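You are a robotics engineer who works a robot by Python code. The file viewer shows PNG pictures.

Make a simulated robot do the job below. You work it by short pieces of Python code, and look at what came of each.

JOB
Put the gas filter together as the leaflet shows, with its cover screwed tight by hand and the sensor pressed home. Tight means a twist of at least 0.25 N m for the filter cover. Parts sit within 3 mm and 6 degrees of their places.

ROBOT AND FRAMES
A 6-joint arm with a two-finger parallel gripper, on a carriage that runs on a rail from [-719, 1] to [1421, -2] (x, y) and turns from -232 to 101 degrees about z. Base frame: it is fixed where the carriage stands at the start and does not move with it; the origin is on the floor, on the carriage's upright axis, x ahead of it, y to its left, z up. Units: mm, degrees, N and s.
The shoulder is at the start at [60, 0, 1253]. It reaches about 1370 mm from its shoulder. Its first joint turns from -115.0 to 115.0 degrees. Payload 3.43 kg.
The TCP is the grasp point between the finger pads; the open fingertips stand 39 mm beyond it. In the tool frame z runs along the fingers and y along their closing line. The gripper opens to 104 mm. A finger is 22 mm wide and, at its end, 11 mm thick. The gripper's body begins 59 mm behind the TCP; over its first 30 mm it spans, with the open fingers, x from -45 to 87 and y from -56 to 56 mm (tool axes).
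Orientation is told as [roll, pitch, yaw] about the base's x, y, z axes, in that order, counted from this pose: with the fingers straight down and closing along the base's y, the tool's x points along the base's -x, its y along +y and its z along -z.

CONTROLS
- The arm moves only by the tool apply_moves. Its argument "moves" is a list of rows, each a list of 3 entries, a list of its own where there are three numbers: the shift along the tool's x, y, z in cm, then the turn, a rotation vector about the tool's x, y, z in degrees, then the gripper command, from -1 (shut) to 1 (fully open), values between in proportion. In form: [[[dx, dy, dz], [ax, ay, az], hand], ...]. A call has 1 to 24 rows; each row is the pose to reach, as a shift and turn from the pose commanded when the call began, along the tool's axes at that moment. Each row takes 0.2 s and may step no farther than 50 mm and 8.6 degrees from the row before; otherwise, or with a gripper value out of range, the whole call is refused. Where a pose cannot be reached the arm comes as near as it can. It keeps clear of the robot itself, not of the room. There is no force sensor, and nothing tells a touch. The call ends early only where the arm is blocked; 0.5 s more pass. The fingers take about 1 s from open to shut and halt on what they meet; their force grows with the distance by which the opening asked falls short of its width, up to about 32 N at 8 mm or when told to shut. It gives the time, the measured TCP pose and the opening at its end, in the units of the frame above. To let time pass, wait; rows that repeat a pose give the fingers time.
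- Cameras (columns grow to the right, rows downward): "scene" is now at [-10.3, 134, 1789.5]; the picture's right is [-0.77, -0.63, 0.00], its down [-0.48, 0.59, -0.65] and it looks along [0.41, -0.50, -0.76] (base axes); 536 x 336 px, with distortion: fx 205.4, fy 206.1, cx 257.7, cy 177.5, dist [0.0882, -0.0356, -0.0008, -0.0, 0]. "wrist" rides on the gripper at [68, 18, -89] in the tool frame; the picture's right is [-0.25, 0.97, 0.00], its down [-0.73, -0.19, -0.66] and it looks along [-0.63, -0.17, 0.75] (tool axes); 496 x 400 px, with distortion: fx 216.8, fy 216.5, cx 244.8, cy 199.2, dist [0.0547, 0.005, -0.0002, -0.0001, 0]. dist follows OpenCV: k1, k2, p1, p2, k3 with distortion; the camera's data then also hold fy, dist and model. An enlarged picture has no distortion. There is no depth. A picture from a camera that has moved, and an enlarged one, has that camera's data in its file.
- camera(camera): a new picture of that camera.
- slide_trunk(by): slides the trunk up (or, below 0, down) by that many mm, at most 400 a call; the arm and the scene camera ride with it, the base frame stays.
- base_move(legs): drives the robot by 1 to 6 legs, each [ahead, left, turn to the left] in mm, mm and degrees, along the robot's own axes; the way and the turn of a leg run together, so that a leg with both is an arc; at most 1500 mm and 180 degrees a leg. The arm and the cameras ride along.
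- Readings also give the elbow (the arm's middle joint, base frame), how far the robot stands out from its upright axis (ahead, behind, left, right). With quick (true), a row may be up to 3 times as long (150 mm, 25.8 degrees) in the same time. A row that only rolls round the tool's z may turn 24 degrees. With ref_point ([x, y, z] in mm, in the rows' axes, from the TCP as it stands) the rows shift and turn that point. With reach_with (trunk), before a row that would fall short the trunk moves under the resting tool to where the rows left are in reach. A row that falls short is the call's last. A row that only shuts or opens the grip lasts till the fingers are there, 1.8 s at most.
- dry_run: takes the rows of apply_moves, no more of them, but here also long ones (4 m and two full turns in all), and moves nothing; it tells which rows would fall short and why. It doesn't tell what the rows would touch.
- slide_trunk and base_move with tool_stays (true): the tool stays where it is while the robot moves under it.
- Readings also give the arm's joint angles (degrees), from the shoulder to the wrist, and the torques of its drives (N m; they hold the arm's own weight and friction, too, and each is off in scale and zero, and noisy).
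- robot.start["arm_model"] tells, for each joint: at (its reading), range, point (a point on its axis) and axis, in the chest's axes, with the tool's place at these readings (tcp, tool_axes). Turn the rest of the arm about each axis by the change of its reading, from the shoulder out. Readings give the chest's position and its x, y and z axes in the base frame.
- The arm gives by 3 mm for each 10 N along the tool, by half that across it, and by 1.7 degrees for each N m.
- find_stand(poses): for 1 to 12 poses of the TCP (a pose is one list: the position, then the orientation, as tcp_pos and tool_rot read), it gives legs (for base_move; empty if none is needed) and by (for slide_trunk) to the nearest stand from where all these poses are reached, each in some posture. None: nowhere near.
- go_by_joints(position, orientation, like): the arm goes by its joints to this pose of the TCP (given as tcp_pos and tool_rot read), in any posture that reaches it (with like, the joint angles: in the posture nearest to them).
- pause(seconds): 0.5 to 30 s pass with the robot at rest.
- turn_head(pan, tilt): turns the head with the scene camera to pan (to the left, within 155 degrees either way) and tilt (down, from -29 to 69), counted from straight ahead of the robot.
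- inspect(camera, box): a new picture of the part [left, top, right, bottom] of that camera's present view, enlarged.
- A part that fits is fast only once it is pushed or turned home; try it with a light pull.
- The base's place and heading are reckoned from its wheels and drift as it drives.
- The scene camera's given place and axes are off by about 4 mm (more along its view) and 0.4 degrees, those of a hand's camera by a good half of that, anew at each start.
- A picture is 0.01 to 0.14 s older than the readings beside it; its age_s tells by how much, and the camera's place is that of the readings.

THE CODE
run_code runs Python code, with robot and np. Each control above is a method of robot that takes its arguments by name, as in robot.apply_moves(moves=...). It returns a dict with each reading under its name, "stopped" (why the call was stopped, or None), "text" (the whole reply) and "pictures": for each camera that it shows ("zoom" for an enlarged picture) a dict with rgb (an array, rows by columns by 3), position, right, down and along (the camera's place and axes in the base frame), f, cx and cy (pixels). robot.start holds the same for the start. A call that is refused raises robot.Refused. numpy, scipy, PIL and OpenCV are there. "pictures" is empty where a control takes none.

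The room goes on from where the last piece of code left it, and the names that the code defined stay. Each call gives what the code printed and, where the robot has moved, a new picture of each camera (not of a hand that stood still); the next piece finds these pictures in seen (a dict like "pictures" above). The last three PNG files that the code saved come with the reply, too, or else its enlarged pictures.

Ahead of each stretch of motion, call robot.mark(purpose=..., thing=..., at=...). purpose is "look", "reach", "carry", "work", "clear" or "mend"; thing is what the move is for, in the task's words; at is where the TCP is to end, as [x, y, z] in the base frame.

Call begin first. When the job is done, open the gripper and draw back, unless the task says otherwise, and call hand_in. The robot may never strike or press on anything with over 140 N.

Request:
begin()

```text
The code runs in /workdir/runs/start0.
t: 0.0
tcp_pos: [394.1, -31.3, 1371.7]
tool_rot: [0.0, 0.0, -5.1]
grip_width: 104.1
joint angles: [5.3, -0.3, 0.0, 146.7, -0.1, 33.8, -0.2]
joint torques: [0.01, -14.16, -0.7, -9.6, 0.11, 0.14, -0.13]
elbow: [99.7, -7.1, 1944.6]
trunk travel left (down, up): [-868.0, 122.0]
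robot x, y, heading: [-1.5, -0.7, 0.0]
stands out: [1652.0, 949.0, 403.0, 247.0]
chest position: [0.3, 0.8, 1252.8]
chest axes: [[1.0, 0.0, 0.0], [0.0, 1.0, 0.0], [0.0, 0.0, 1.0]]
head pan, tilt: [-50.7, 49.3]
at 0 s; pictures: scene, wrist
```

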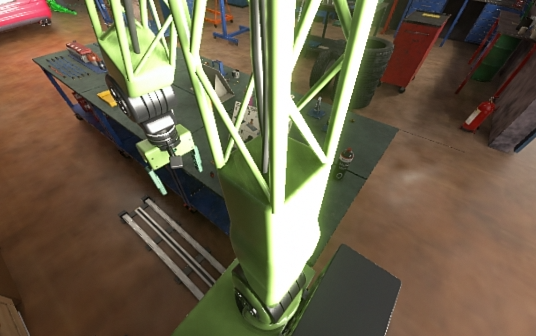

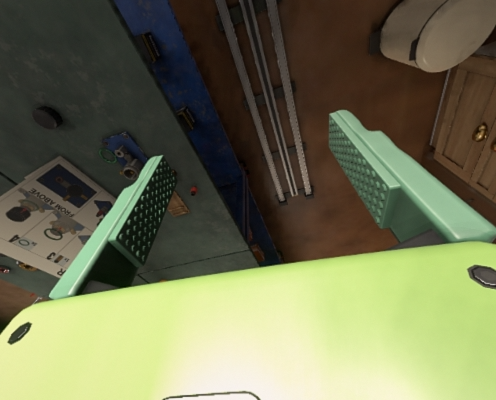

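```python
import json
for k,v in robot.start.items():
    if k!='pictures': print(k,':',v)
for c,p in robot.start['pictures'].items():
    print(c,{k:v for k,v in p.items() if k!='rgb'})
print([m for m in dir(robot) if not m.startswith('_')])
r=robot.inspect(camera='wrist',box=[0,100,220,300])
print(r['text'])
r=robot.inspect(camera='scene',box=[180,40,400,200])
```

```text
stopped : None
text : t: 0.0
tcp_pos: [394.1, -31.3, 1371.7]
tool_rot: [0.0, 0.0, -5.1]
grip_width: 104.1
joint angles: [5.3, -0.3, 0.0, 146.7, -0.1, 33.8, -0.2]
joint torques: [0.01, -14.16, -0.7, -9.6, 0.11, 0.14, -0.13]
elbow: [99.7, -7.1, 1944.6]
trunk travel left (down, up): [-868.0, 122.0]
robot x, y, heading: [-1.5, -0.7, 0.0]
stands out: [1652.0, 949.0, 403.0, 247.0]
chest position: [0.3, 0.8, 1252.8]
chest axes: [[1.0, 0.0, 0.0], [0.0, 1.0, 0.0], [0.0, 0.0, 1.0]]
head pan, tilt: [-50.7, 49.3]
t : 0.0
tcp_pos : [394.1, -31.3, 1371.7]
tool_rot : [0.0, 0.0, -5.1]
grip_width : 104.1
joint angles : [5.3, -0.3, 0.0, 146.7, -0.1, 33.8, -0.2]
joint torques : [0.01, -14.16, -0.7, -9.6, 0.11, 0.14, -0.13]
elbow : [99.7, -7.1, 1944.6]
trunk travel left (down, up) : [-868.0, 122.0]
robot x, y, heading : [-1.5, -0.7, 0.0]
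stands out : [1652.0, 949.0, 403.0, 247.0]
chest position : [0.3, 0.8, 1252.8]
chest axes : [[1.0, 0.0, 0.0], [0.0, 1.0, 0.0], [0.0, 0.0, 1.0]]
head pan, tilt : [-50.7, 49.3]
arm_model : {'at': [5.29, -0.33, 0.0, 146.68, -0.06, 33.8, -0.24], 'range': [[-112.0, 112.0], [-18.0, 155.0], [0.0, 0.0], [2.0, 147.0], [-164.0, 164.0], [-115.0, 115.0], [-172.0, 172.0]], 'point': [[60.0, 0.0, -100.0], [60.0, 0.0, 0.0], [58.8, 0.1, 207.0], [102.2, -3.9, 690.3], [221.9, -15.0, 593.4], [394.5, -31.0, 333.1], [394.3, -31.0, 263.1]], 'axis': [[0.0, 0.0, -1.0], [0.0922, 0.9957, 0.0], [0.0, 0.0, 0.0], [0.0922, 0.9957, 0.0], [0.5518, -0.0511, -0.8324], [0.0914, 0.9958, -0.0005], [-0.0025, -0.0003, -1.0]], 'slides': [False, False, False, False, False, False, False], 'tcp': [394.0, -31.1, 118.6], 'tool_axes': [[-0.9962, 0.0873, 0.0025], [0.0873, 0.9962, -0.0005], [-0.0025, -0.0003, -1.0]]}
scene {'position': array([ -10.3,  134. , 1789.5]), 'right': array([-0.7737, -0.6336,  0.    ]), 'down': array([-0.4803,  0.5865, -0.6521]), 'along': array([ 0.4132, -0.5045, -0.7581]), 'f': 205.4, 'cx': 257.7, 'cy': 177.5, 'fy': 206.1, 'dist': array([ 0.0882, -0.0356, -0.0008, -0.    ,  0.    ]), 'model': 'radial', 'age_s': 0.044}
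wrist {'position': array([ 328.7,   -7.6, 1459.9]), 'right': array([ 0.3356,  0.942 , -0.0016]), 'down': array([ 0.7121, -0.2525,  0.6551]), 'along': array([ 0.6166, -0.221 , -0.7556]), 'f': 216.8, 'cx': 244.8, 'cy': 199.2, 'fy': 216.5, 'dist': array([ 0.0547,  0.005 , -0.0002, -0.0001,  0.    ]), 'model': 'radial', 'age_s': 0.019}
['Refused', 'start']
1.99 times; it has an f, cx and cy of its own
at 0 s; pictures: 002_zoom.png, 003_zoom.png
```

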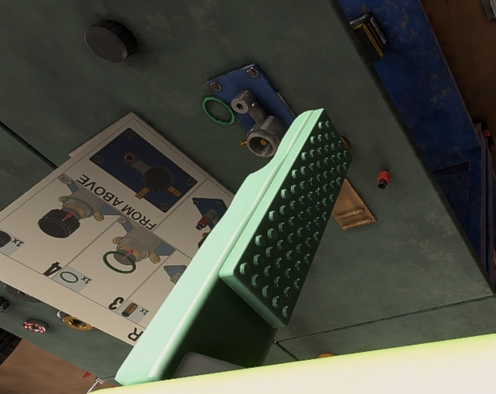

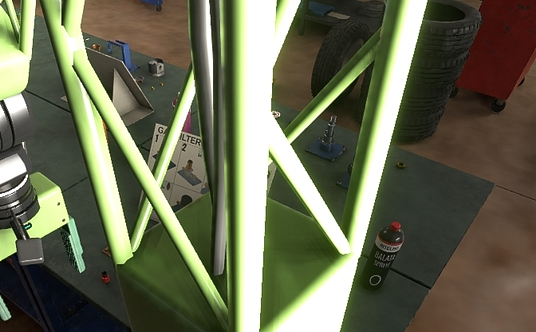

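```python
import cv2
from PIL import Image
from scipy.spatial.transform import Rotation as Rot
def ray(p,u,v):
    fx=p['f']; fy=p.get('fy',fx)
    if 'dist' in p and p['dist'] is not None:
        K=np.array([[fx,0,p['cx']],[0,fy,p['cy']],[0,0,1.]])
        x,y=cv2.undistortPointsIter(np.array([[[u,v]]],float),K,np.array(p['dist'],float),None,None,(3,100,1e-9))[0,0]
    else:
        x,y=(u-p['cx'])/fx,(v-p['cy'])/fy
    d=np.array(p['along'])+x*np.array(p['right'])+y*np.array(p['down'])
    return np.array(p['position'],float),d/np.linalg.norm(d)
def atz(p,u,v,z):
    o,d=ray(p,u,v); return o+d*(z-o[2])/d[2]
def proj(p,P):
    P=np.atleast_2d(np.array(P,float))-p['position']
    x=P@p['right']/(P@p['along']); y=P@p['down']/(P@p['along'])
    if 'dist' in p and p['dist'] is not None:
        k1,k2,p1,p2,k3=p['dist']; r2=x*x+y*y; s=1+k1*r2+k2*r2*r2+k3*r2**3
        x,y=x*s+2*p1*x*y+p2*(r2+2*x*x), y*s+p1*(r2+2*y*y)+2*p2*x*y
    return np.stack([p['f']*x+p['cx'],p.get('fy',p['f'])*y+p['cy']],-1)
def tri(rs):
    A=np.zeros((3,3));b=np.zeros(3)
    for o,d in rs:
        M=np.eye(3)-np.outer(d,d);A+=M;b+=M@o
    P=np.linalg.solve(A,b)
    return P,[float(np.linalg.norm(np.cross(P-o,d))) for o,d in rs]
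def zoom(cam,box):
    r=robot.inspect(camera=cam,box=[int(b) for b in box]); return r['pictures']['zoom']
def save(p,name,scale=2,gamma=1.0,rot=0):
    a=p['rgb'] if isinstance(p,dict) else p
    a=(255*(a/255.)**gamma).astype(np.uint8)
    a=np.rot90(a,rot)
    im=Image.fromarray(a); im=im.resize((int(im.width*scale),int(im.height*scale)),Image.LANCZOS); im.save(name)
W0=robot.start['pictures']['wrist'];S0=robot.start['pictures']['scene']
z1=zoom('wrist',[0,150,125,275]); save(z1,'a.png',2,0.7,2)
z2=zoom('wrist',[85,120,200,220]); save(z2,'b.png',2,0.7)
z3=zoom('scene',[290,80,370,160]); save(z3,'c.png',2,0.7)
print({k:v for k,v in z3.items() if k!='rgb'})
print(tri([ray(W0,47,117),ray(S0,323,115)]))
```

```text
{'position': array([ -10.3,  134. , 1789.5]), 'right': array([-0.7737, -0.6336,  0.    ]), 'down': array([-0.4803,  0.5865, -0.6521]), 'along': array([ 0.4132, -0.5045, -0.7581]), 'f': 871.5, 'cx': -32.4, 'cy': 404.0, 'age_s': 0.044}
(array([ 226.54387603, -145.60042289, 1480.13022933]), [155.53592056729278, 155.53592056729312])
at 0 s; pictures: a.png, b.png, c.png
```

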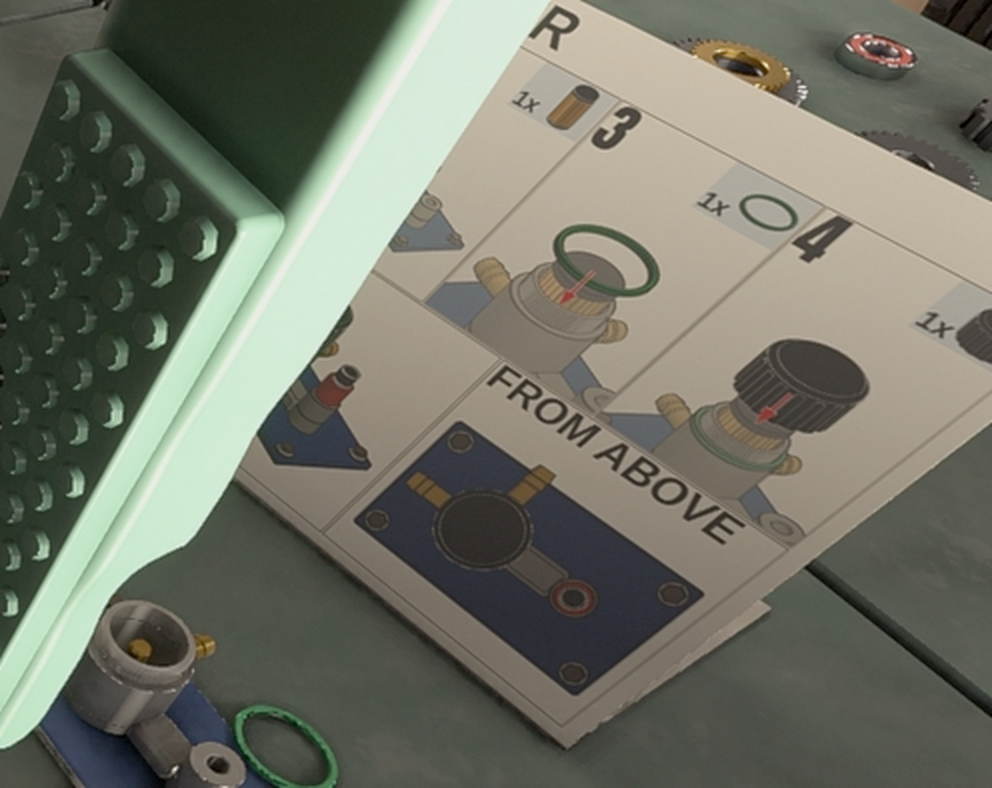

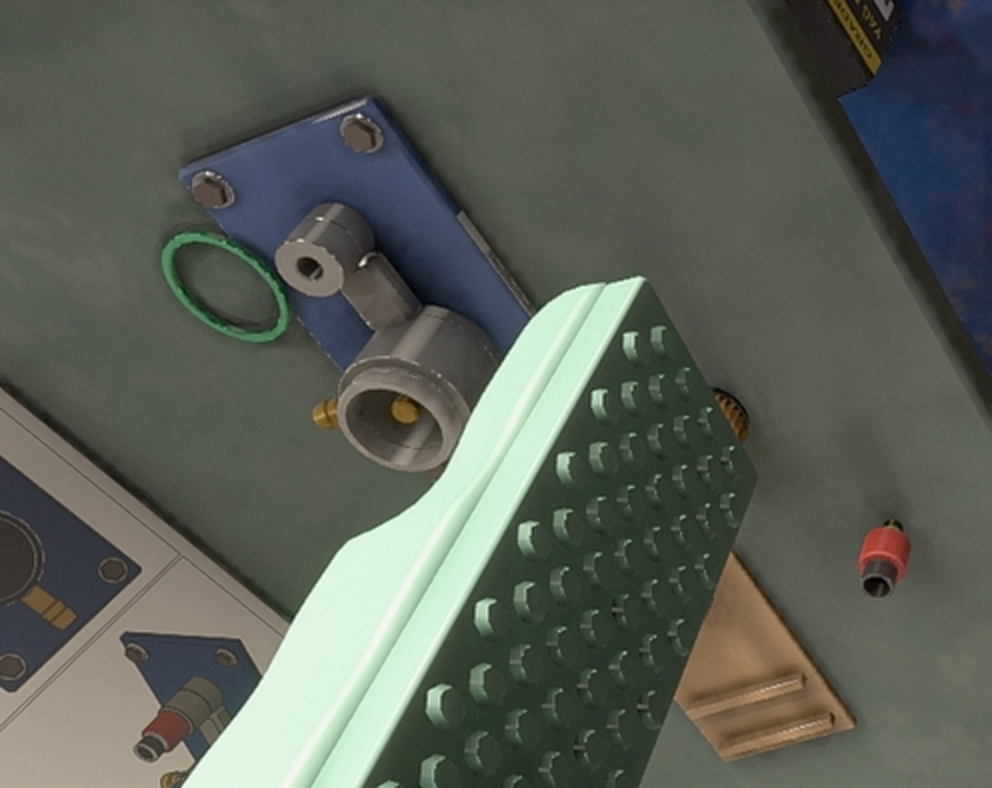

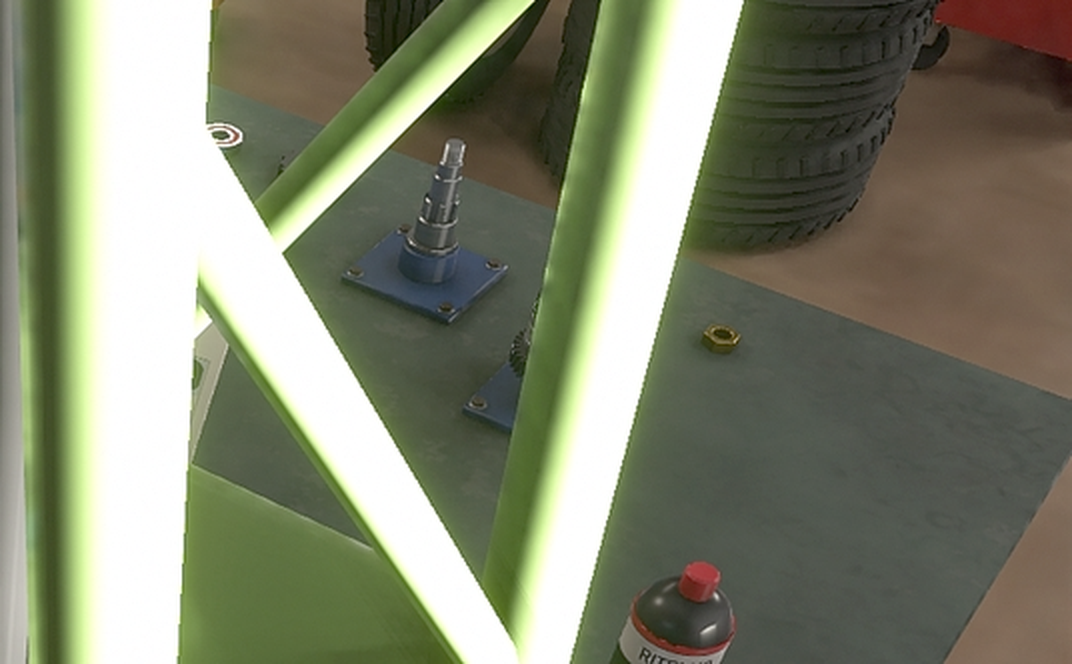

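```python
z4=zoom('scene',[170,140,250,200]); save(z4,'a.png',2,0.7)
z5=zoom('scene',[225,85,305,145]); save(z5,'b.png',2,0.8)
```

```text
at 0 s; pictures: a.png, b.png
```

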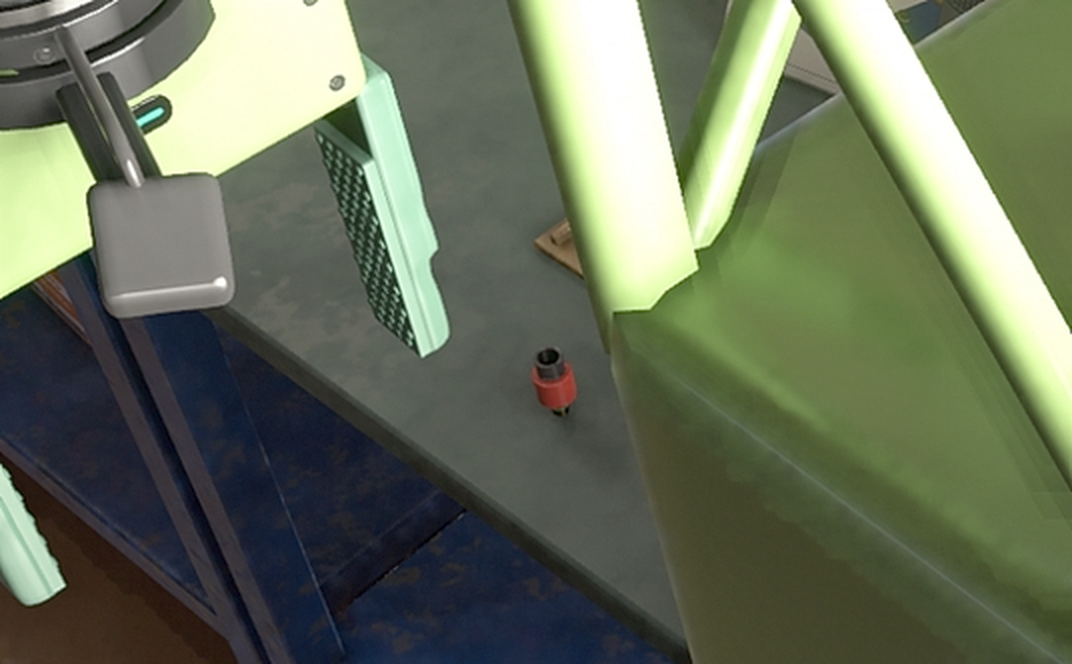

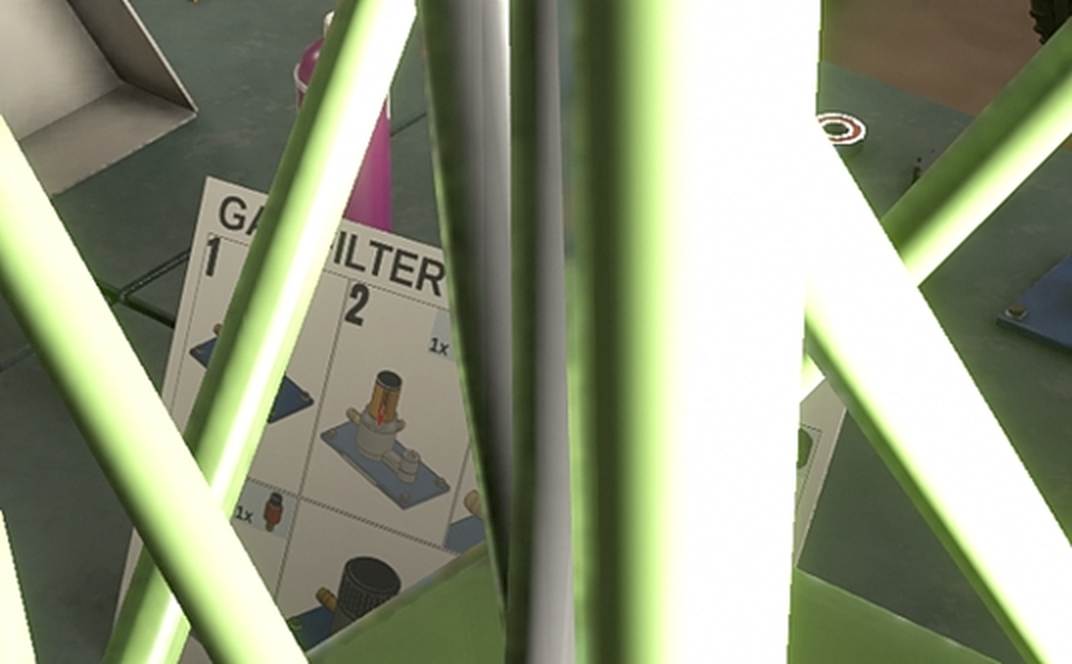

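```python
print(tri([ray(z2,877/2,581/2),ray(z4,548/2,358/2)]))
print(tri([ray(z2,896/2,524/2),ray(z4,561/2,412/2)]))
print(tri([ray(z2,856/2,727/2),ray(z4,535/2,243/2)]))
for zt in [850,870,890]:
  print(zt)
  for n,(u,v) in dict(ring=(226,286),plA=(180,175),plB=(372,98),bowl=(402,420),sock=(309,266),elem=(735,410),tray=(720,758)).items():
    print(n,atz(z2,u/2,v/2,zt).round())
  print('cover',atz(W0,47,117,zt).round())
  print('edge',atz(z2,750/2,0,zt).round(),atz(z2,990/2,420/2,zt).round())
```

```text
(array([ 674.31949092, -299.12141949,  943.03874795]), [2.8533457539877527, 2.853345753987534])
(array([ 688.45608712, -308.68827946,  884.31959834]), [4.022543512915557, 4.0225435129155604])
(array([ 759.25801851, -361.18399712,  921.24688105]), [2.1200972516818735, 2.120097251681802])
850
ring [ 515. -527.  850.]
plA [ 471. -509.  850.]
plB [ 470. -420.  850.]
bowl [ 592. -503.  850.]
sock [ 519. -490.  850.]
elem [ 635. -367.  850.]
tray [ 815. -485.  850.]
cover [ 371. -590.  850.]
edge [ 485. -268.  850.] [ 676. -267.  850.]
870
ring [ 509. -510.  870.]
plA [ 466. -493.  870.]
plB [ 465. -406.  870.]
bowl [ 584. -487.  870.]
sock [ 513. -474.  870.]
elem [ 625. -355.  870.]
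tray [ 799. -470.  870.]
cover [ 370. -571.  870.]
edge [ 480. -260.  870.] [ 665. -259.  870.]
890
ring [ 503. -493.  890.]
plA [ 461. -477.  890.]
plB [ 461. -393.  890.]
bowl [ 575. -470.  890.]
sock [ 507. -458.  890.]
elem [ 615. -343.  890.]
tray [ 783. -454.  890.]
cover [ 368. -552.  890.]
edge [ 475. -251.  890.] [ 653. -250.  890.]
at 0 s; pictures: none, as the robot has not moved
```

```python
z6=zoom('scene',[100,180,420,336]); save(z6,'a.png',2,0.7)
for z in [1050,1100,1150,1250]:
    print(z,[atz(S0,u,v,z).round() for u,v in [(236,258),(173,335),(342,244),(401,280),(382,336),(290,330)]])
print('table',[atz(S0,u,v,905).round() for u,v in [(398,130),(330,232),(33,58),(150,145),(222,196),(340,177)]])
print('rail',[atz(S0,u,v,30).round() for u,v in [(122,215),(148,200),(200,300),(225,272)]])
```

```text
1050 [array([ 216.,  -21., 1050.]), array([ 209.,  239., 1050.]), array([ -49., -306., 1050.]), array([-241., -314., 1050.]), array([-241., -129., 1050.]), array([ -39.,   24., 1050.])]
1100 [array([ 200.,  -11., 1100.]), array([ 194.,  232., 1100.]), array([ -46., -276., 1100.]), array([-226., -284., 1100.]), array([-225., -111., 1100.]), array([ -37.,   32., 1100.])]
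1150 [array([ 185.,   -0., 1150.]), array([ 180.,  225., 1150.]), array([ -44., -246., 1150.]), array([-210., -254., 1150.]), array([-210.,  -93., 1150.]), array([ -35.,   39., 1150.])]
1250 [array([ 155.,   21., 1250.]), array([ 150.,  211., 1250.]), array([ -38., -187., 1250.]), array([-179., -193., 1250.]), array([-179.,  -58., 1250.]), array([ -31.,   54., 1250.])]
table [array([    3., -1385.,   905.]), array([   8., -411.,  905.]), array([3258., -240.,  905.]), array([1178., -229.,  905.]), array([ 536., -237.,  905.]), array([ 116., -750.,  905.])]
rail [array([1649.,  144.,   30.]), array([1618., -101.,   30.]), array([527., 145.,  30.]), array([ 521., -102.,   30.])]
at 0 s; pictures: a.png
```

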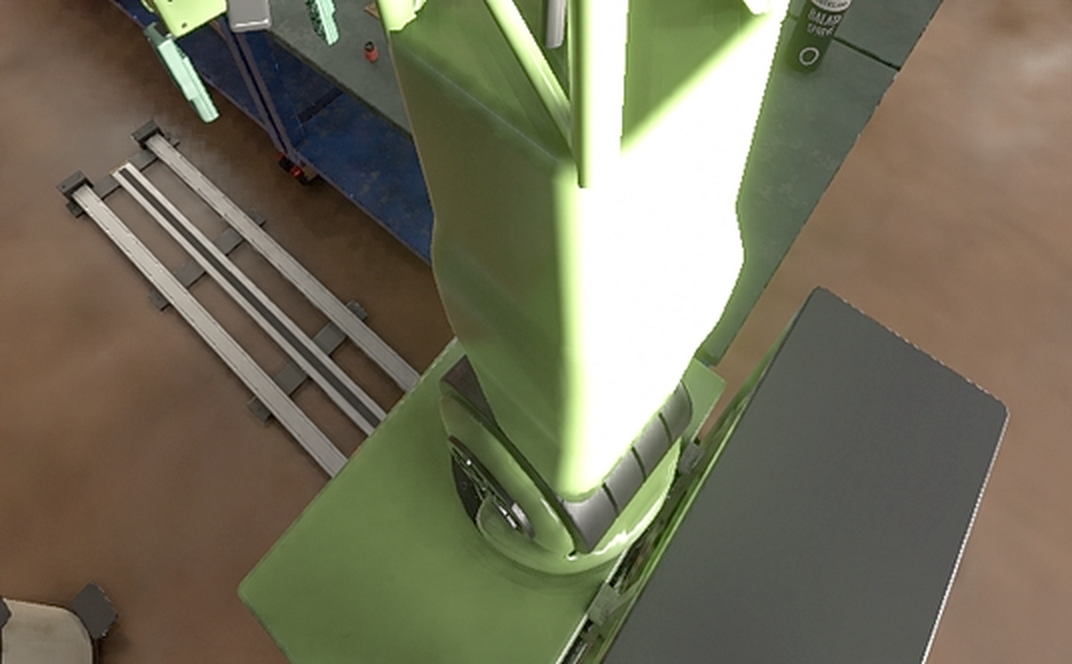

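```python
robot.mark(purpose='look',thing='gas filter parts and leaflet',at=[50,-340,1372])
r=robot.base_move(legs=[[-150,0,0],[0,0,-55]])
print(r['text'])
r=robot.turn_head(pan=14,tilt=44)
print(r['text'])
```

```text
t: 3.8
tcp_pos: [49.5, -340.1, 1370.8]
tool_rot: [-0.1, 0.0, -60.0]
grip_width: 104.1
joint angles: [5.3, -0.3, 0.0, 146.7, 0.1, 33.8, -0.4]
joint torques: [-0.45, -14.55, -1.01, -9.64, 0.04, 0.1, -0.12]
elbow: [-96.2, -85.2, 1944.9]
trunk travel left (down, up): [-868.0, 122.0]
robot x, y, heading: [-149.3, 2.3, -54.9]
stands out: [1145.0, 569.0, 1552.0, 731.0]
chest position: [-149.8, 0.7, 1253.5]
chest axes: [[0.5734, -0.8192, 0.0], [0.8192, 0.5734, 0.0], [0.0, 0.0, 1.0]]
head pan, tilt: [-50.7, 49.3]
t: 5.5
tcp_pos: [49.8, -339.9, 1370.8]
tool_rot: [-0.1, 0.0, -60.0]
grip_width: 104.1
joint angles: [5.3, -0.3, 0.0, 146.7, -0.1, 33.8, -0.2]
joint torques: [-0.01, -14.28, -0.72, -9.61, 0.05, 0.18, -0.1]
elbow: [-96.2, -85.2, 1944.9]
trunk travel left (down, up): [-868.0, 122.0]
robot x, y, heading: [-149.3, 2.4, -54.9]
stands out: [1146.0, 570.0, 1551.0, 731.0]
chest position: [-149.8, 0.8, 1253.5]
chest axes: [[0.5741, -0.8188, 0.0], [0.8188, 0.5741, 0.0], [0.0, 0.0, 1.0]]
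head pan, tilt: [13.9, 44.0]
at 6 s; pictures: scene, wrist
```

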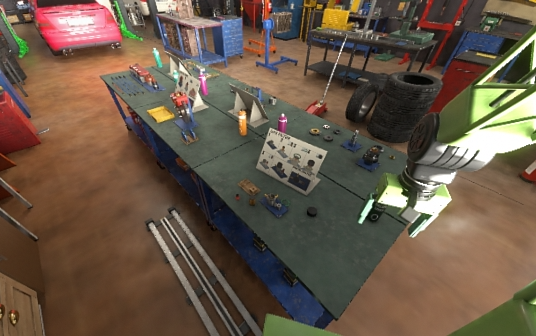

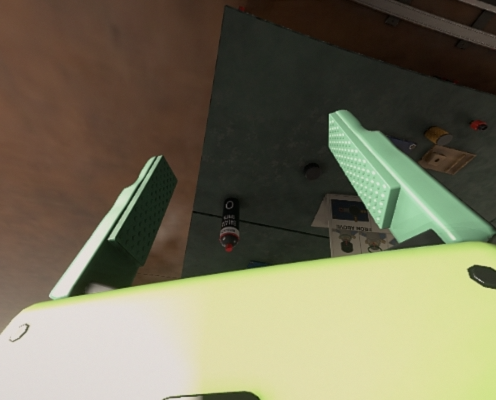

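```python
S1=seen['scene'];W1=seen['wrist']
print({k:v for k,v in S1.items() if k!='rgb'})
s1=zoom('scene',[250,125,335,198]); save(s1,'a.png',3,0.8)
s2=zoom('scene',[230,172,322,226]); save(s2,'b.png',3,0.7)
w1=zoom('wrist',[390,100,496,185]); save(w1,'c.png',2,0.6)
```

```text
{'position': array([  37.4,  106.5, 1797. ]), 'right': array([-0.6563, -0.7545,  0.    ]), 'down': array([-0.5239,  0.4557, -0.7196]), 'along': array([ 0.543 , -0.4723, -0.6943]), 'f': 205.4, 'cx': 257.7, 'cy': 177.5, 'fy': 206.1, 'dist': array([ 0.0882, -0.0356, -0.0008, -0.    ,  0.    ]), 'model': 'radial', 'age_s': 0.031}
at 6 s; pictures: a.png, b.png, c.png
```

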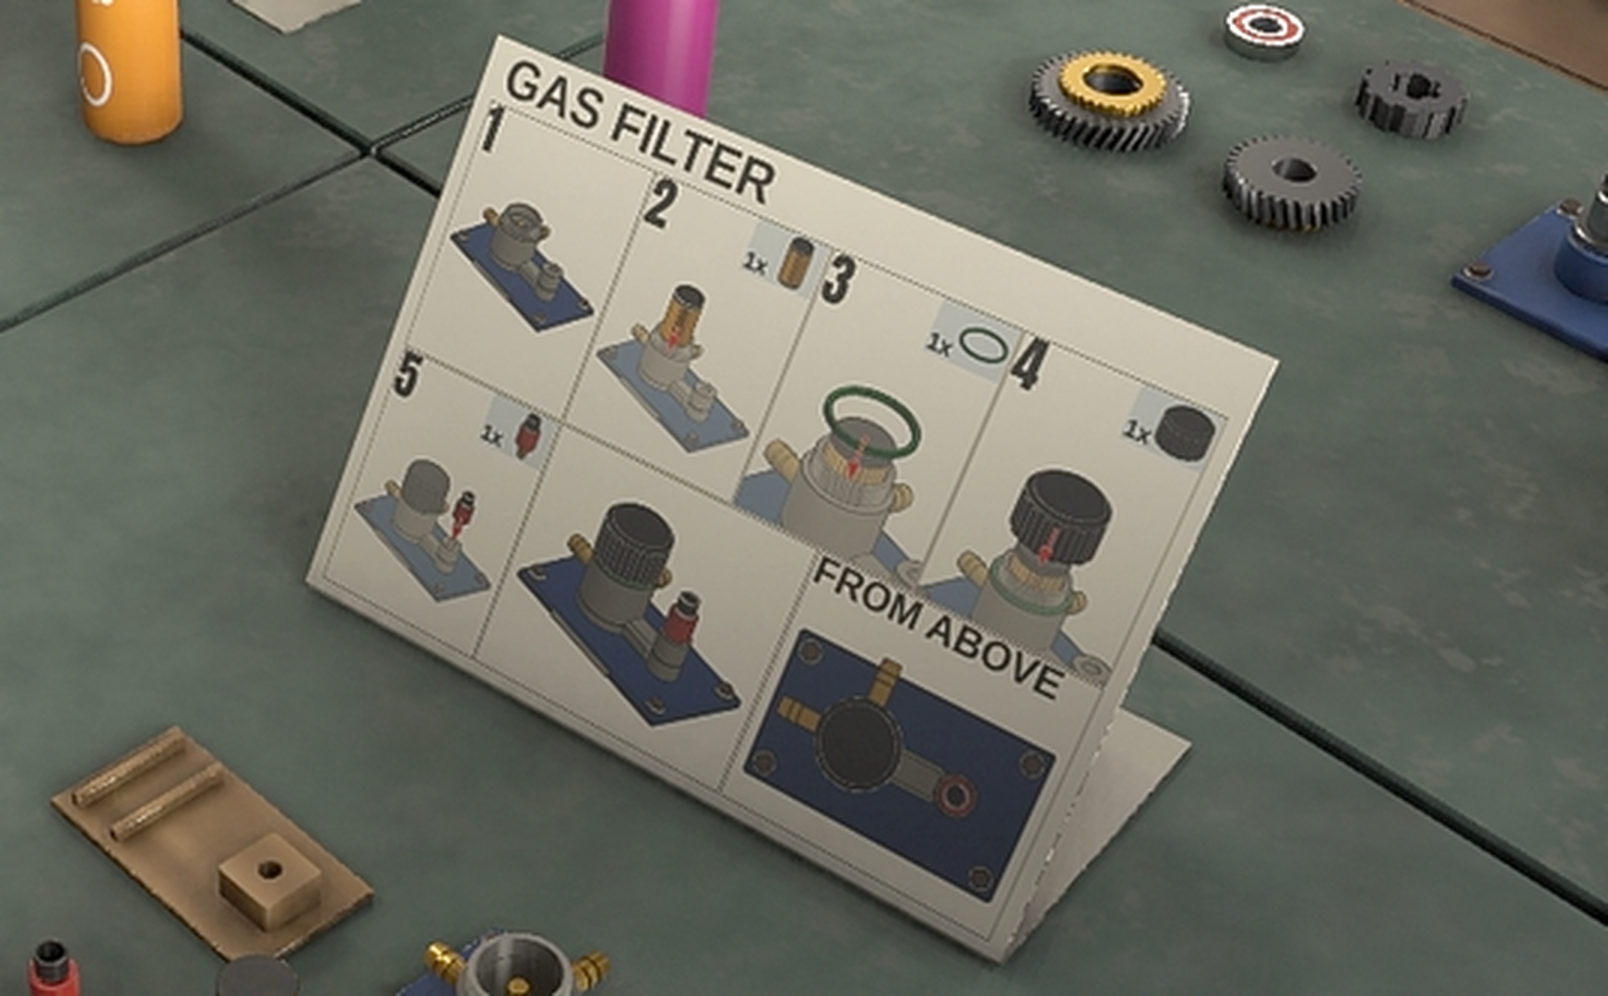

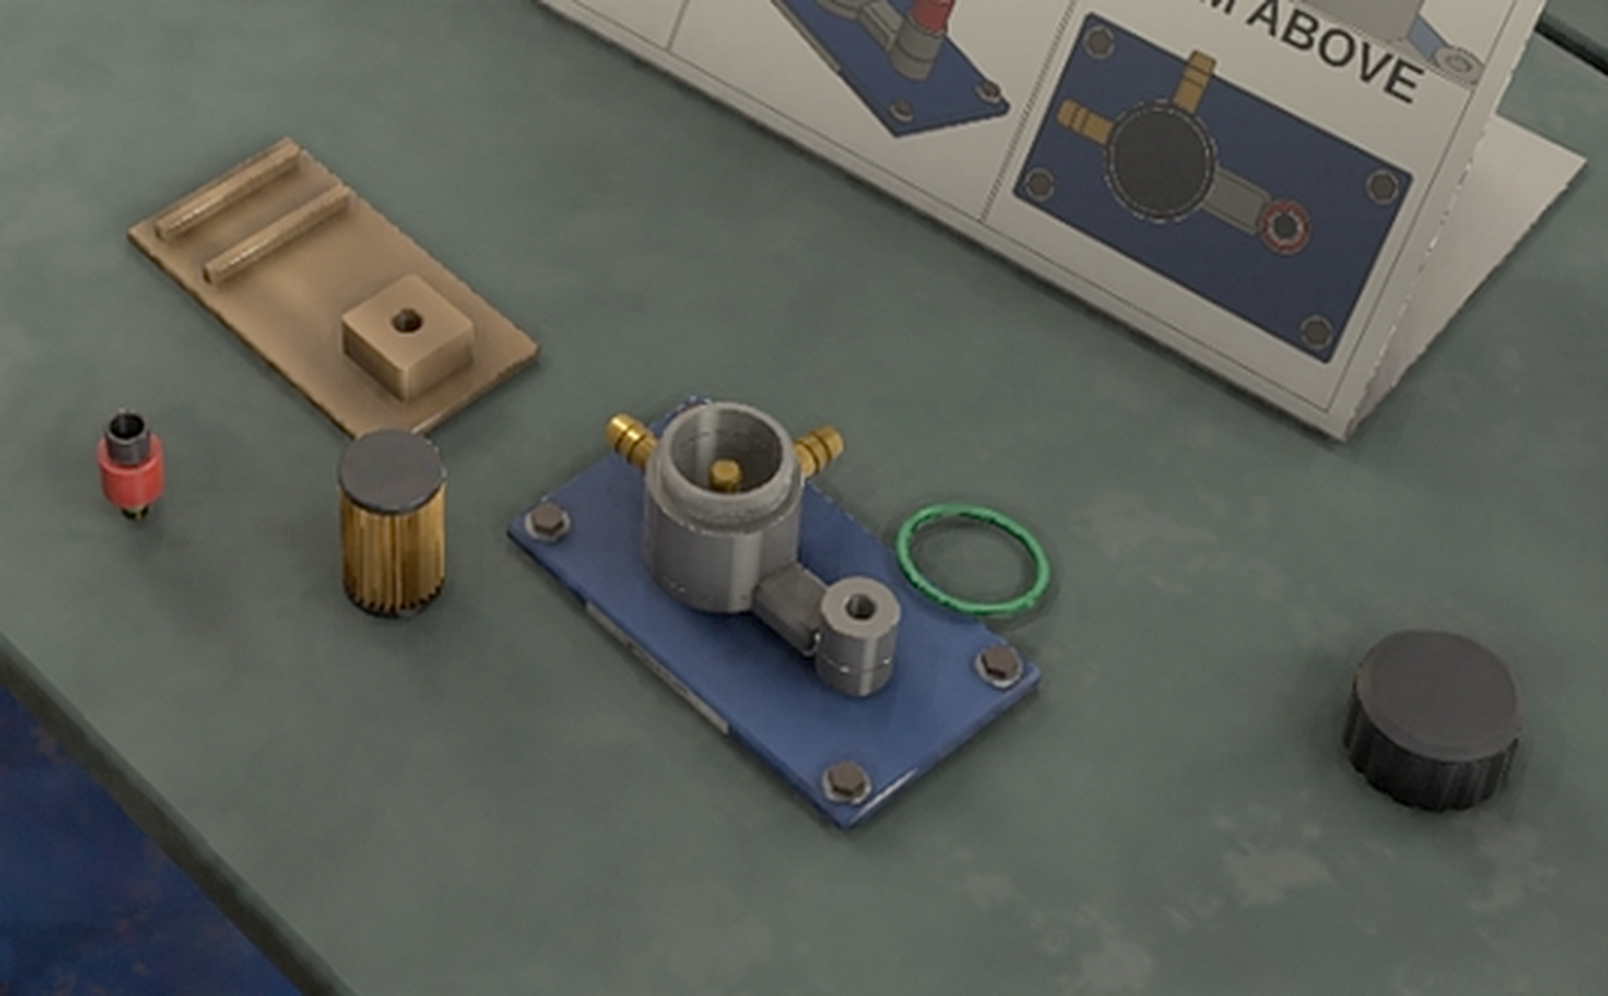

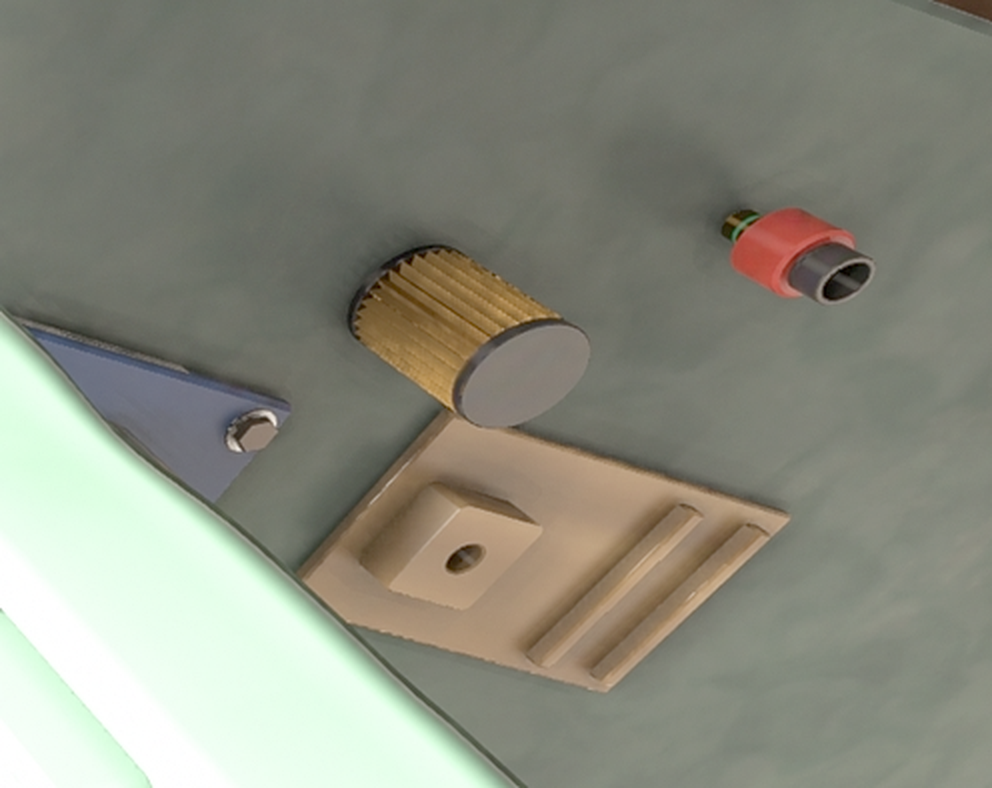

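```python
def T(*obs):
    P,e=tri([ray(p,(u+0.5)/s-0.5,(v+0.5)/s-0.5) for p,u,v,s in obs]); return P.round(1),np.round(e,1)
print('sensor top',T((z2,877,581,2),(s2,127,424,3),(w1,846,280,2)))
print('sensor top 2w',T((z2,877,581,2),(w1,846,280,2)))
print('tray corner',T((z2,856,727,2),(s2,129,234,3),(w1,790,516,2)))
print('tray corner 2w',T((z2,856,727,2),(w1,790,516,2)))
print('tray corner2',T((z2,720,758,2),(s2,289,139,3),(w1,607,689,2)))
print('elem top',T((s2,392,469,3),(w1,526,375,2)))
print('bolt',T((s2,546,517,3),(w1,257,434,2)))
print('bowl top',T((z2,398,427,2),(s2,726,447,3)))
print('pin top',T((z2,405,412,2),(s2,726,470,3)))
print('socket',T((z2,309,266,2),(s2,860,606,3)))
print('ring',T((z2,226,286,2),(s2,973,560,3)))
print('boltA',T((z2,209,193,2),(s2,999,660,3)))
print('boltB',T((z2,360,135,2),(s2,846,777,3)))
print('plateB',T((z2,372,98,2),(s2,847,821,3)))
print('leaf corner',T((z1,992-567,788-747,2),(s2,1346,438,3)))
c1=zoom('wrist',[280,140,345,200]); save(c1,'a.png',2,0.6)
```

```text
sensor top (array([ 752.5, -358.1,  836.2]), array([6.7, 8.6, 2.2]))
sensor top 2w (array([ 743.1, -359. ,  843.9]), array([0.3, 0.3]))
tray corner (array([ 865.4, -440.3,  793.2]), array([7.1, 9.3, 2.3]))
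tray corner 2w (array([ 856.4, -441.2,  801.2]), array([1.2, 1.2]))
tray corner2 (array([ 856.8, -516. ,  801. ]), array([ 7.9, 10.8,  3.1]))
elem top (array([ 685.5, -413. ,  830.4]), array([2., 2.]))
bolt (array([ 667.3, -470. ,  775.8]), array([1.9, 1.9]))
bowl top (array([ 567.9, -457.4,  909.3]), array([0.9, 0.9]))
pin top (array([ 566. , -456.1,  901.5]), array([1.4, 1.4]))
socket (array([ 506.4, -459.6,  885.5]), array([2., 2.]))
ring (array([ 512.7, -522.9,  852.3]), array([2.3, 2.3]))
boltA (array([ 477.3, -497.8,  854.6]), array([2.6, 2.6]))
boltB (array([ 477.6, -428. ,  853.7]), array([2.8, 2.8]))
plateB (array([ 469.9, -421.8,  843.1]), array([2.4, 2.4]))
leaf corner (array([ 471. , -669.9,  839.1]), array([1.9, 1.9]))
at 6 s; pictures: a.png
```

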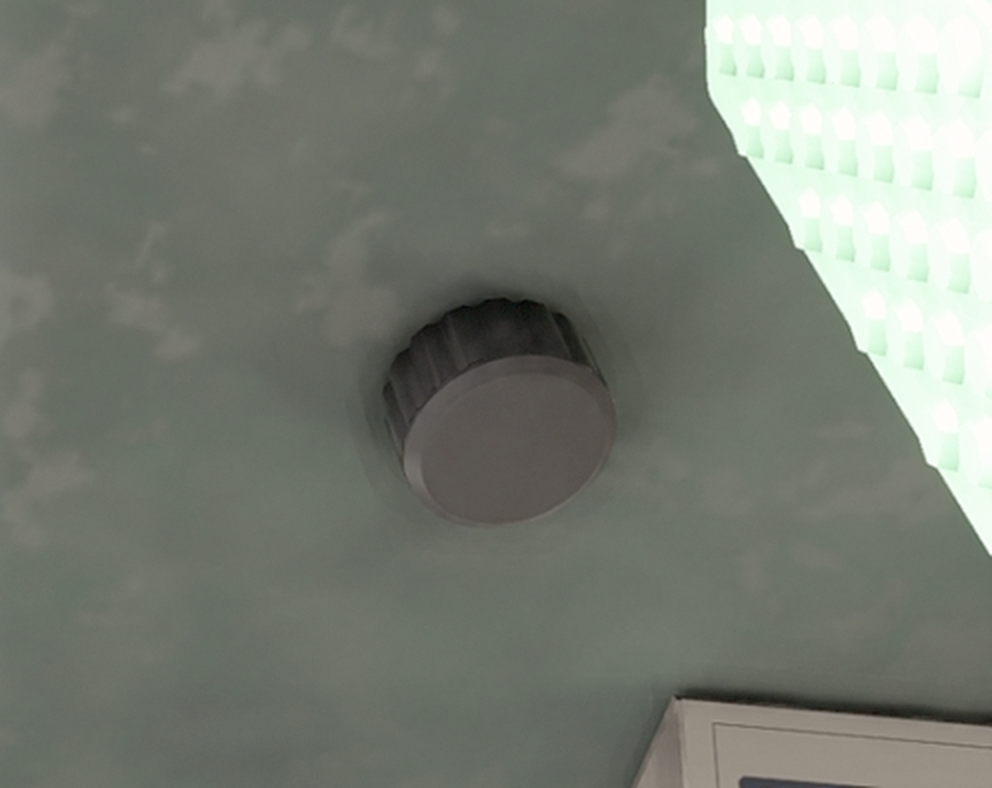

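```python
print('sensor top',T((s2,127,424,3),(w1,846,280,2)))
print('tray corner',T((s2,129,234,3),(w1,790,516,2)))
print('tray corner2',T((s2,289,139,3),(w1,607,689,2)))
print('tray hole',T((s2,406,320,3),(w1,465,558,2)))
print('elem top',T((s2,392,469,3),(w1,526,375,2)))
print('plate corner',T((s2,507,528,3),(w1,291,407,2)))
print('cover',T((s2,1438,694,3),(c1,512,442,2)))
print('leaf corner',T((s2,1346,438,3),(c1,678,697,2)))
print('table corner',T((S1,337,319,1),(W1,225,5,1)))
for p in (s2,w1,c1): print({k:v for k,v in p.items() if k!='rgb'},p['rgb'].shape)
```

```text
sensor top (array([ 774.1, -362.1,  815.7]), array([1.6, 1.6]))
tray corner (array([ 888.5, -445.7,  771. ]), array([3., 3.]))
tray corner2 (array([ 888.5, -527.2,  771.3]), array([2.8, 2.8]))
tray hole (array([ 767.8, -488.1,  787.8]), array([2.3, 2.3]))
elem top (array([ 685.5, -413. ,  830.4]), array([2., 2.]))
plate corner (array([ 676.8, -459.4,  769.6]), array([2.1, 2.1]))
cover (array([ 401.8, -652. ,  775.4]), array([1.2, 1.2]))
leaf corner (array([ 507.7, -736.6,  756.2]), array([1.4, 1.4]))
table corner (array([  -8.5, -287.1,  777. ]), array([4.1, 4.1]))
{'position': array([  37.4,  106.5, 1797. ]), 'right': array([-0.6563, -0.7545,  0.    ]), 'down': array([-0.5239,  0.4557, -0.7196]), 'along': array([ 0.543 , -0.4723, -0.6943]), 'f': 1203.4, 'cx': 162.2, 'cy': 40.9, 'age_s': 0.031} (332, 536, 3)
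{'position': array([  31.7, -273. , 1460.9]), 'right': array([ 0.9644,  0.2643, -0.0017]), 'down': array([ 0.201 , -0.7293,  0.6541]), 'along': array([ 0.1716, -0.6312, -0.7565]), 'f': 1034.3, 'cx': -646.2, 'cy': 457.4, 'age_s': 0.039} (394, 496, 3)
{'position': array([  31.7, -273. , 1460.9]), 'right': array([ 0.9644,  0.2643, -0.0017]), 'down': array([ 0.201 , -0.7293,  0.6541]), 'along': array([ 0.1716, -0.6312, -0.7565]), 'f': 1431.7, 'cx': -194.8, 'cy': 389.0, 'age_s': 0.039} (394, 496, 3)
at 6 s; pictures: none, as the robot has not moved
```

```python
R0=np.diag([-1.,1,-1])
def RM(rpy): return Rot.from_euler('xyz',rpy,degrees=True).as_matrix()@R0
def RPY(R): return Rot.from_matrix(R@R0).as_euler('xyz',degrees=True)
class C: pass
C.p=np.array(r['tcp_pos'],float); C.R=RM(r['tool_rot']); C.g=1.0; C.last=r
def gcmd(w): return float(np.clip(w/104*2-1,-1,1))
def rows_from(poses):
    out=[]
    for p,R,g in poses:
        d=C.R.T@(np.array(p)-C.p)/10
        rv=Rot.from_matrix(C.R.T@R).as_rotvec(degrees=True)
        out.append([[float(x) for x in d],[float(x) for x in rv],float(g)])
    return out
def show(r):
    print('t',r['t'],'tcp',r['tcp_pos'],r['tool_rot'],'w',r['grip_width'],'stop',r['stopped'])
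    print('  cmd',C.p.round(1),RPY(C.R).round(1),'q',r['joint angles'],'tq',r['joint torques'])
def run(poses,**kw):
    r=robot.apply_moves(moves=rows_from(poses),**kw)
    C.p,C.R,C.g=np.array(poses[-1][0],float),poses[-1][1],poses[-1][2]; C.last=r
    show(r)
    if r['stopped']: print(r['text'])
    return r
def path(wps,step=42,astep=7.5,n=None,g=None,ease=True):
    # wps: list of (pos, rpy); smooth path through them from the commanded pose
    from scipy.interpolate import PchipInterpolator
    P=[C.p]+[np.array(w[0],float) for w in wps]
    E=[RPY(C.R)]
    for w in wps:
        e=np.array(w[1],float); e[2]=E[-1][2]+((e[2]-E[-1][2]+180)%360-180); E.append(e)
    P=np.array(P);E=np.array(E)
    L=np.maximum(np.linalg.norm(np.diff(P,axis=0),axis=1)/step,np.linalg.norm(np.diff(E,axis=0),axis=1)/astep)+1e-6
    s=np.r_[0,np.cumsum(L)]
    f=PchipInterpolator(s,np.c_[P,E])
    if n is None: n=int(np.ceil(s[-1]))+(2 if ease else 0)
    w=np.ones(n)
    if ease and n>=4: w[0]=0.45; w[-1]=0.3; w[-2]=0.7; w[1]=min(w[1],0.85)
    t=np.cumsum(w)/w.sum()
    g1=C.g if g is None else g
    return [(f(x*s[-1])[:3],RM(f(x*s[-1])[3:]),C.g+(g1-C.g)*min(1,x*1.3)) for x in t]
def dry(poses):
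    print(robot.dry_run(moves=rows_from(poses))['text'])
for n,(u,v,z) in dict(bowl=(726,447,830),sock=(860,606,805),ring=(973,560,767),barb=(835,440,815),cover=(1438,694,795)).items(): print(n,atz(s2,u/3,v/3,z).round())
ps=path([([600,-395,985],[0,0,-90])])
print(len(ps)); dry(ps)
```

```text
bowl [ 614. -507.  830.]
sock [ 546. -507.  805.]
ring [ 553. -577.  767.]
barb [ 599. -548.  815.]
cover [ 393. -636.  795.]
19
would fall short: row 11, 12, 13, 14, 15, 16, 17, 18, 19 (row 11: the arm would meet the robot's body; short by 13.0 mm and 1.0 degrees; no clear posture reaches the last pose from here; with reach_with the robot looks for a place from which the rows are in reach)
at 6 s; pictures: scene, wrist
```

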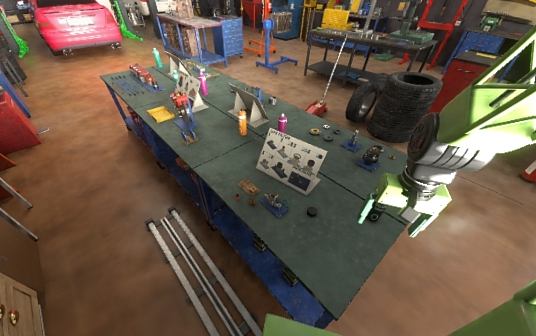

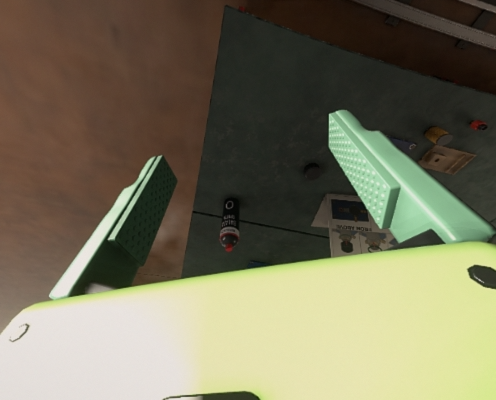

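```python
work=[[600,-395,985,0,0,-90],[685,-413,850,0,0,-90],[614,-507,860,0,0,-90],[553,-577,803,0,0,-90],[395,-640,815,0,0,-90],[774,-362,830,0,0,-90],[546,-507,860,0,0,-90]]
print(robot.find_stand(poses=work)['text'])
for w in work:
    print(w, robot.dry_run(moves=rows_from([(w[:3],RM(w[3:]),1)]))['text'])
for i,(p,R,g) in enumerate(ps): print(i+1,p.round(),RPY(R).round())
```

```text
legs: [[20.3, 29.2, 0.0], [0.0, 0.0, 15.0]]
by: 0.0
[600, -395, 985, 0, 0, -90] would fall short: row 1 (row 1: the arm would meet the robot's body; short by 285.0 mm and 13.0 degrees; no clear posture reaches the last pose from here; with reach_with the robot looks for a place from which the rows are in reach)
[685, -413, 850, 0, 0, -90] would fall short: row 1 (row 1: the arm would meet the robot's body; short by 402.0 mm and 14.0 degrees; no clear posture reaches the last pose from here; with reach_with the robot looks for a place from which the rows are in reach)
[614, -507, 860, 0, 0, -90] would fall short: row 1 (row 1: the arm would meet the robot's body; short by 109.0 mm and 4.0 degrees; no clear posture reaches the last pose from here; it does with the tool turned by [15.0, 0.0, 0.0] degrees about the base axes; with reach_with the robot looks for a place from which the rows are in reach)
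[553, -577, 803, 0, 0, -90] every row is in reach
[395, -640, 815, 0, 0, -90] every row is in reach
[774, -362, 830, 0, 0, -90] would fall short: row 1 (row 1: joint 3 at its end (1 is at the shoulder); short by 868.0 mm and 28.0 degrees; no clear posture reaches the last pose from here; with reach_with the robot looks for a place from which the rows are in reach)
[546, -507, 860, 0, 0, -90] every row is in reach
1 [  64. -341. 1361.] [ -0.   0. -61.]
2 [  91. -344. 1342.] [ -0.   0. -62.]
3 [ 123. -347. 1320.] [ -0.   0. -64.]
4 [ 155. -350. 1297.] [ -0.   0. -66.]
5 [ 187. -354. 1275.] [ -0.   0. -67.]
6 [ 218. -357. 1253.] [ -0.   0. -69.]
7 [ 250. -360. 1230.] [ -0.   0. -71.]
8 [ 282. -363. 1208.] [ -0.   0. -73.]
9 [ 314. -366. 1186.] [ -0.   0. -74.]
10 [ 346. -370. 1163.] [ -0.   0. -76.]
11 [ 377. -373. 1141.] [ -0.   0. -78.]
12 [ 409. -376. 1119.] [ -0.   0. -80.]
13 [ 441. -379. 1097.] [ -0.   0. -81.]
14 [ 473. -382. 1074.] [ -0.   0. -83.]
15 [ 505. -385. 1052.] [ -0.   0. -85.]
16 [ 536. -389. 1030.] [ -0.   0. -87.]
17 [ 568. -392. 1007.] [ -0.   0. -88.]
18 [ 590. -394.  992.] [ -0.  -0. -89.]
19 [ 600. -395.  985.] [  0.   0. -90.]
at 6 s; pictures: scene, wrist
```

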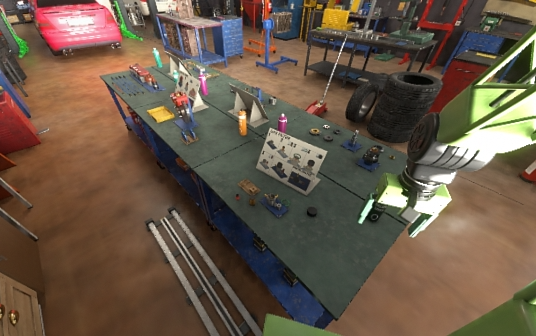

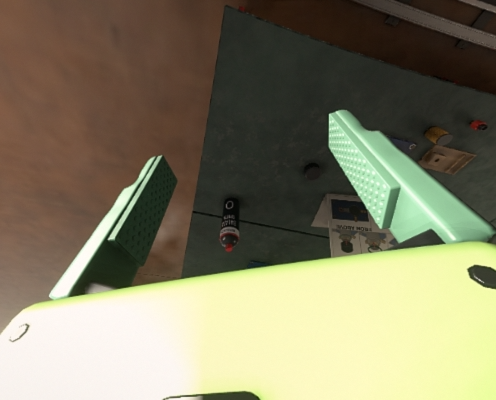

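```python
robot.mark(purpose='reach',thing='filter element',at=[600,-395,985])
r=robot.base_move(legs=[[0,0,18]])
print(r['text'])
C.p=np.array(r['tcp_pos'],float); C.R=RM(r['tool_rot']); C.last=r
print(robot.find_stand(poses=work)['text'])
ps=path([([600,-395,985],[0,0,-90])])
print(len(ps)); dry(ps)
for w in work:
    print(w, robot.dry_run(moves=rows_from([(w[:3],RM(w[3:]),1)]))['text'])
```

```text
t: 7.0
tcp_pos: [146.1, -261.6, 1370.6]
tool_rot: [0.0, 0.1, -42.0]
grip_width: 104.1
joint angles: [5.3, -0.3, 0.0, 146.7, -0.1, 33.8, -0.2]
joint torques: [0.41, -14.48, -0.73, -9.69, 0.1, 0.15, -0.1]
elbow: [-69.2, -62.2, 1943.1]
trunk travel left (down, up): [-868.0, 122.0]
robot x, y, heading: [-149.9, -1.4, -37.1]
stands out: [1521.0, 719.0, 1191.0, 588.0]
chest position: [-149.8, 0.8, 1253.5]
chest axes: [[0.7984, -0.6021, 0.0], [0.6021, 0.7984, 0.0], [0.0, 0.0, 1.0]]
head pan, tilt: [14.0, 44.0]
legs: [[37.3, 28.2, 0.0]]
by: 0.0
17
every row is in reach
[600, -395, 985, 0, 0, -90] every row is in reach
[685, -413, 850, 0, 0, -90] every row is in reach
[614, -507, 860, 0, 0, -90] every row is in reach
[553, -577, 803, 0, 0, -90] every row is in reach
[395, -640, 815, 0, 0, -90] every row is in reach
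[774, -362, 830, 0, 0, -90] every row is in reach
[546, -507, 860, 0, 0, -90] every row is in reach
at 7 s; pictures: scene, wrist
```

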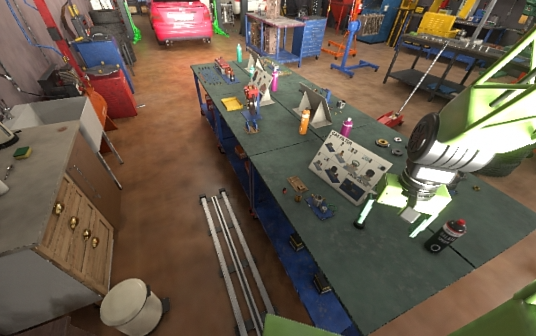

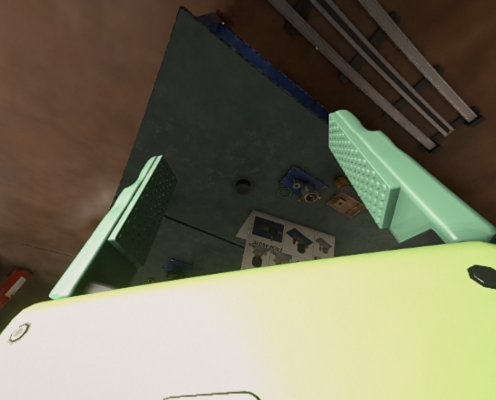

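```python
V={}
def grab(name,cam,box):
    p=zoom(cam,box); p['tcp']=np.array(C.last['tcp_pos']); p['rot']=np.array(C.last['tool_rot']); p['cam']=cam; p['w']=C.last['grip_width']; V[name]=p; return p
def grab_at(name,cam,P,half):
    full=robot.camera(camera=cam)['pictures'][cam]
    u,v=proj(full,P)[0]; H,W=full['rgb'].shape[:2]
    hw=half; hh=half*H/W
    u=np.clip(u,hw,W-hw); v=np.clip(v,hh,H-hh)
    return grab(name,cam,[u-hw,v-hh,u+hw,v+hh])
grab('s_a','scene',[283,172,373,229]); grab('w_a','wrist',[272,150,356,218]); grab('w_a_cov','wrist',[205,150,289,218])
save(V['s_a'],'a.png',3,0.7)
r=run(ps)
```

```text
t 10.9 tcp [598.2, -394.6, 985.5] [0.0, -0.1, -89.9] w 104.1 stop None
  cmd [ 600. -395.  985.] [  0.   0. -90.] q [-9.9, 54.4, 0.0, 105.7, 0.0, 19.9, 62.9] tq [-0.43, -65.08, -0.92, -6.23, 0.15, 0.12, -0.13]
at 11 s; pictures: scene, wrist, a.png
```

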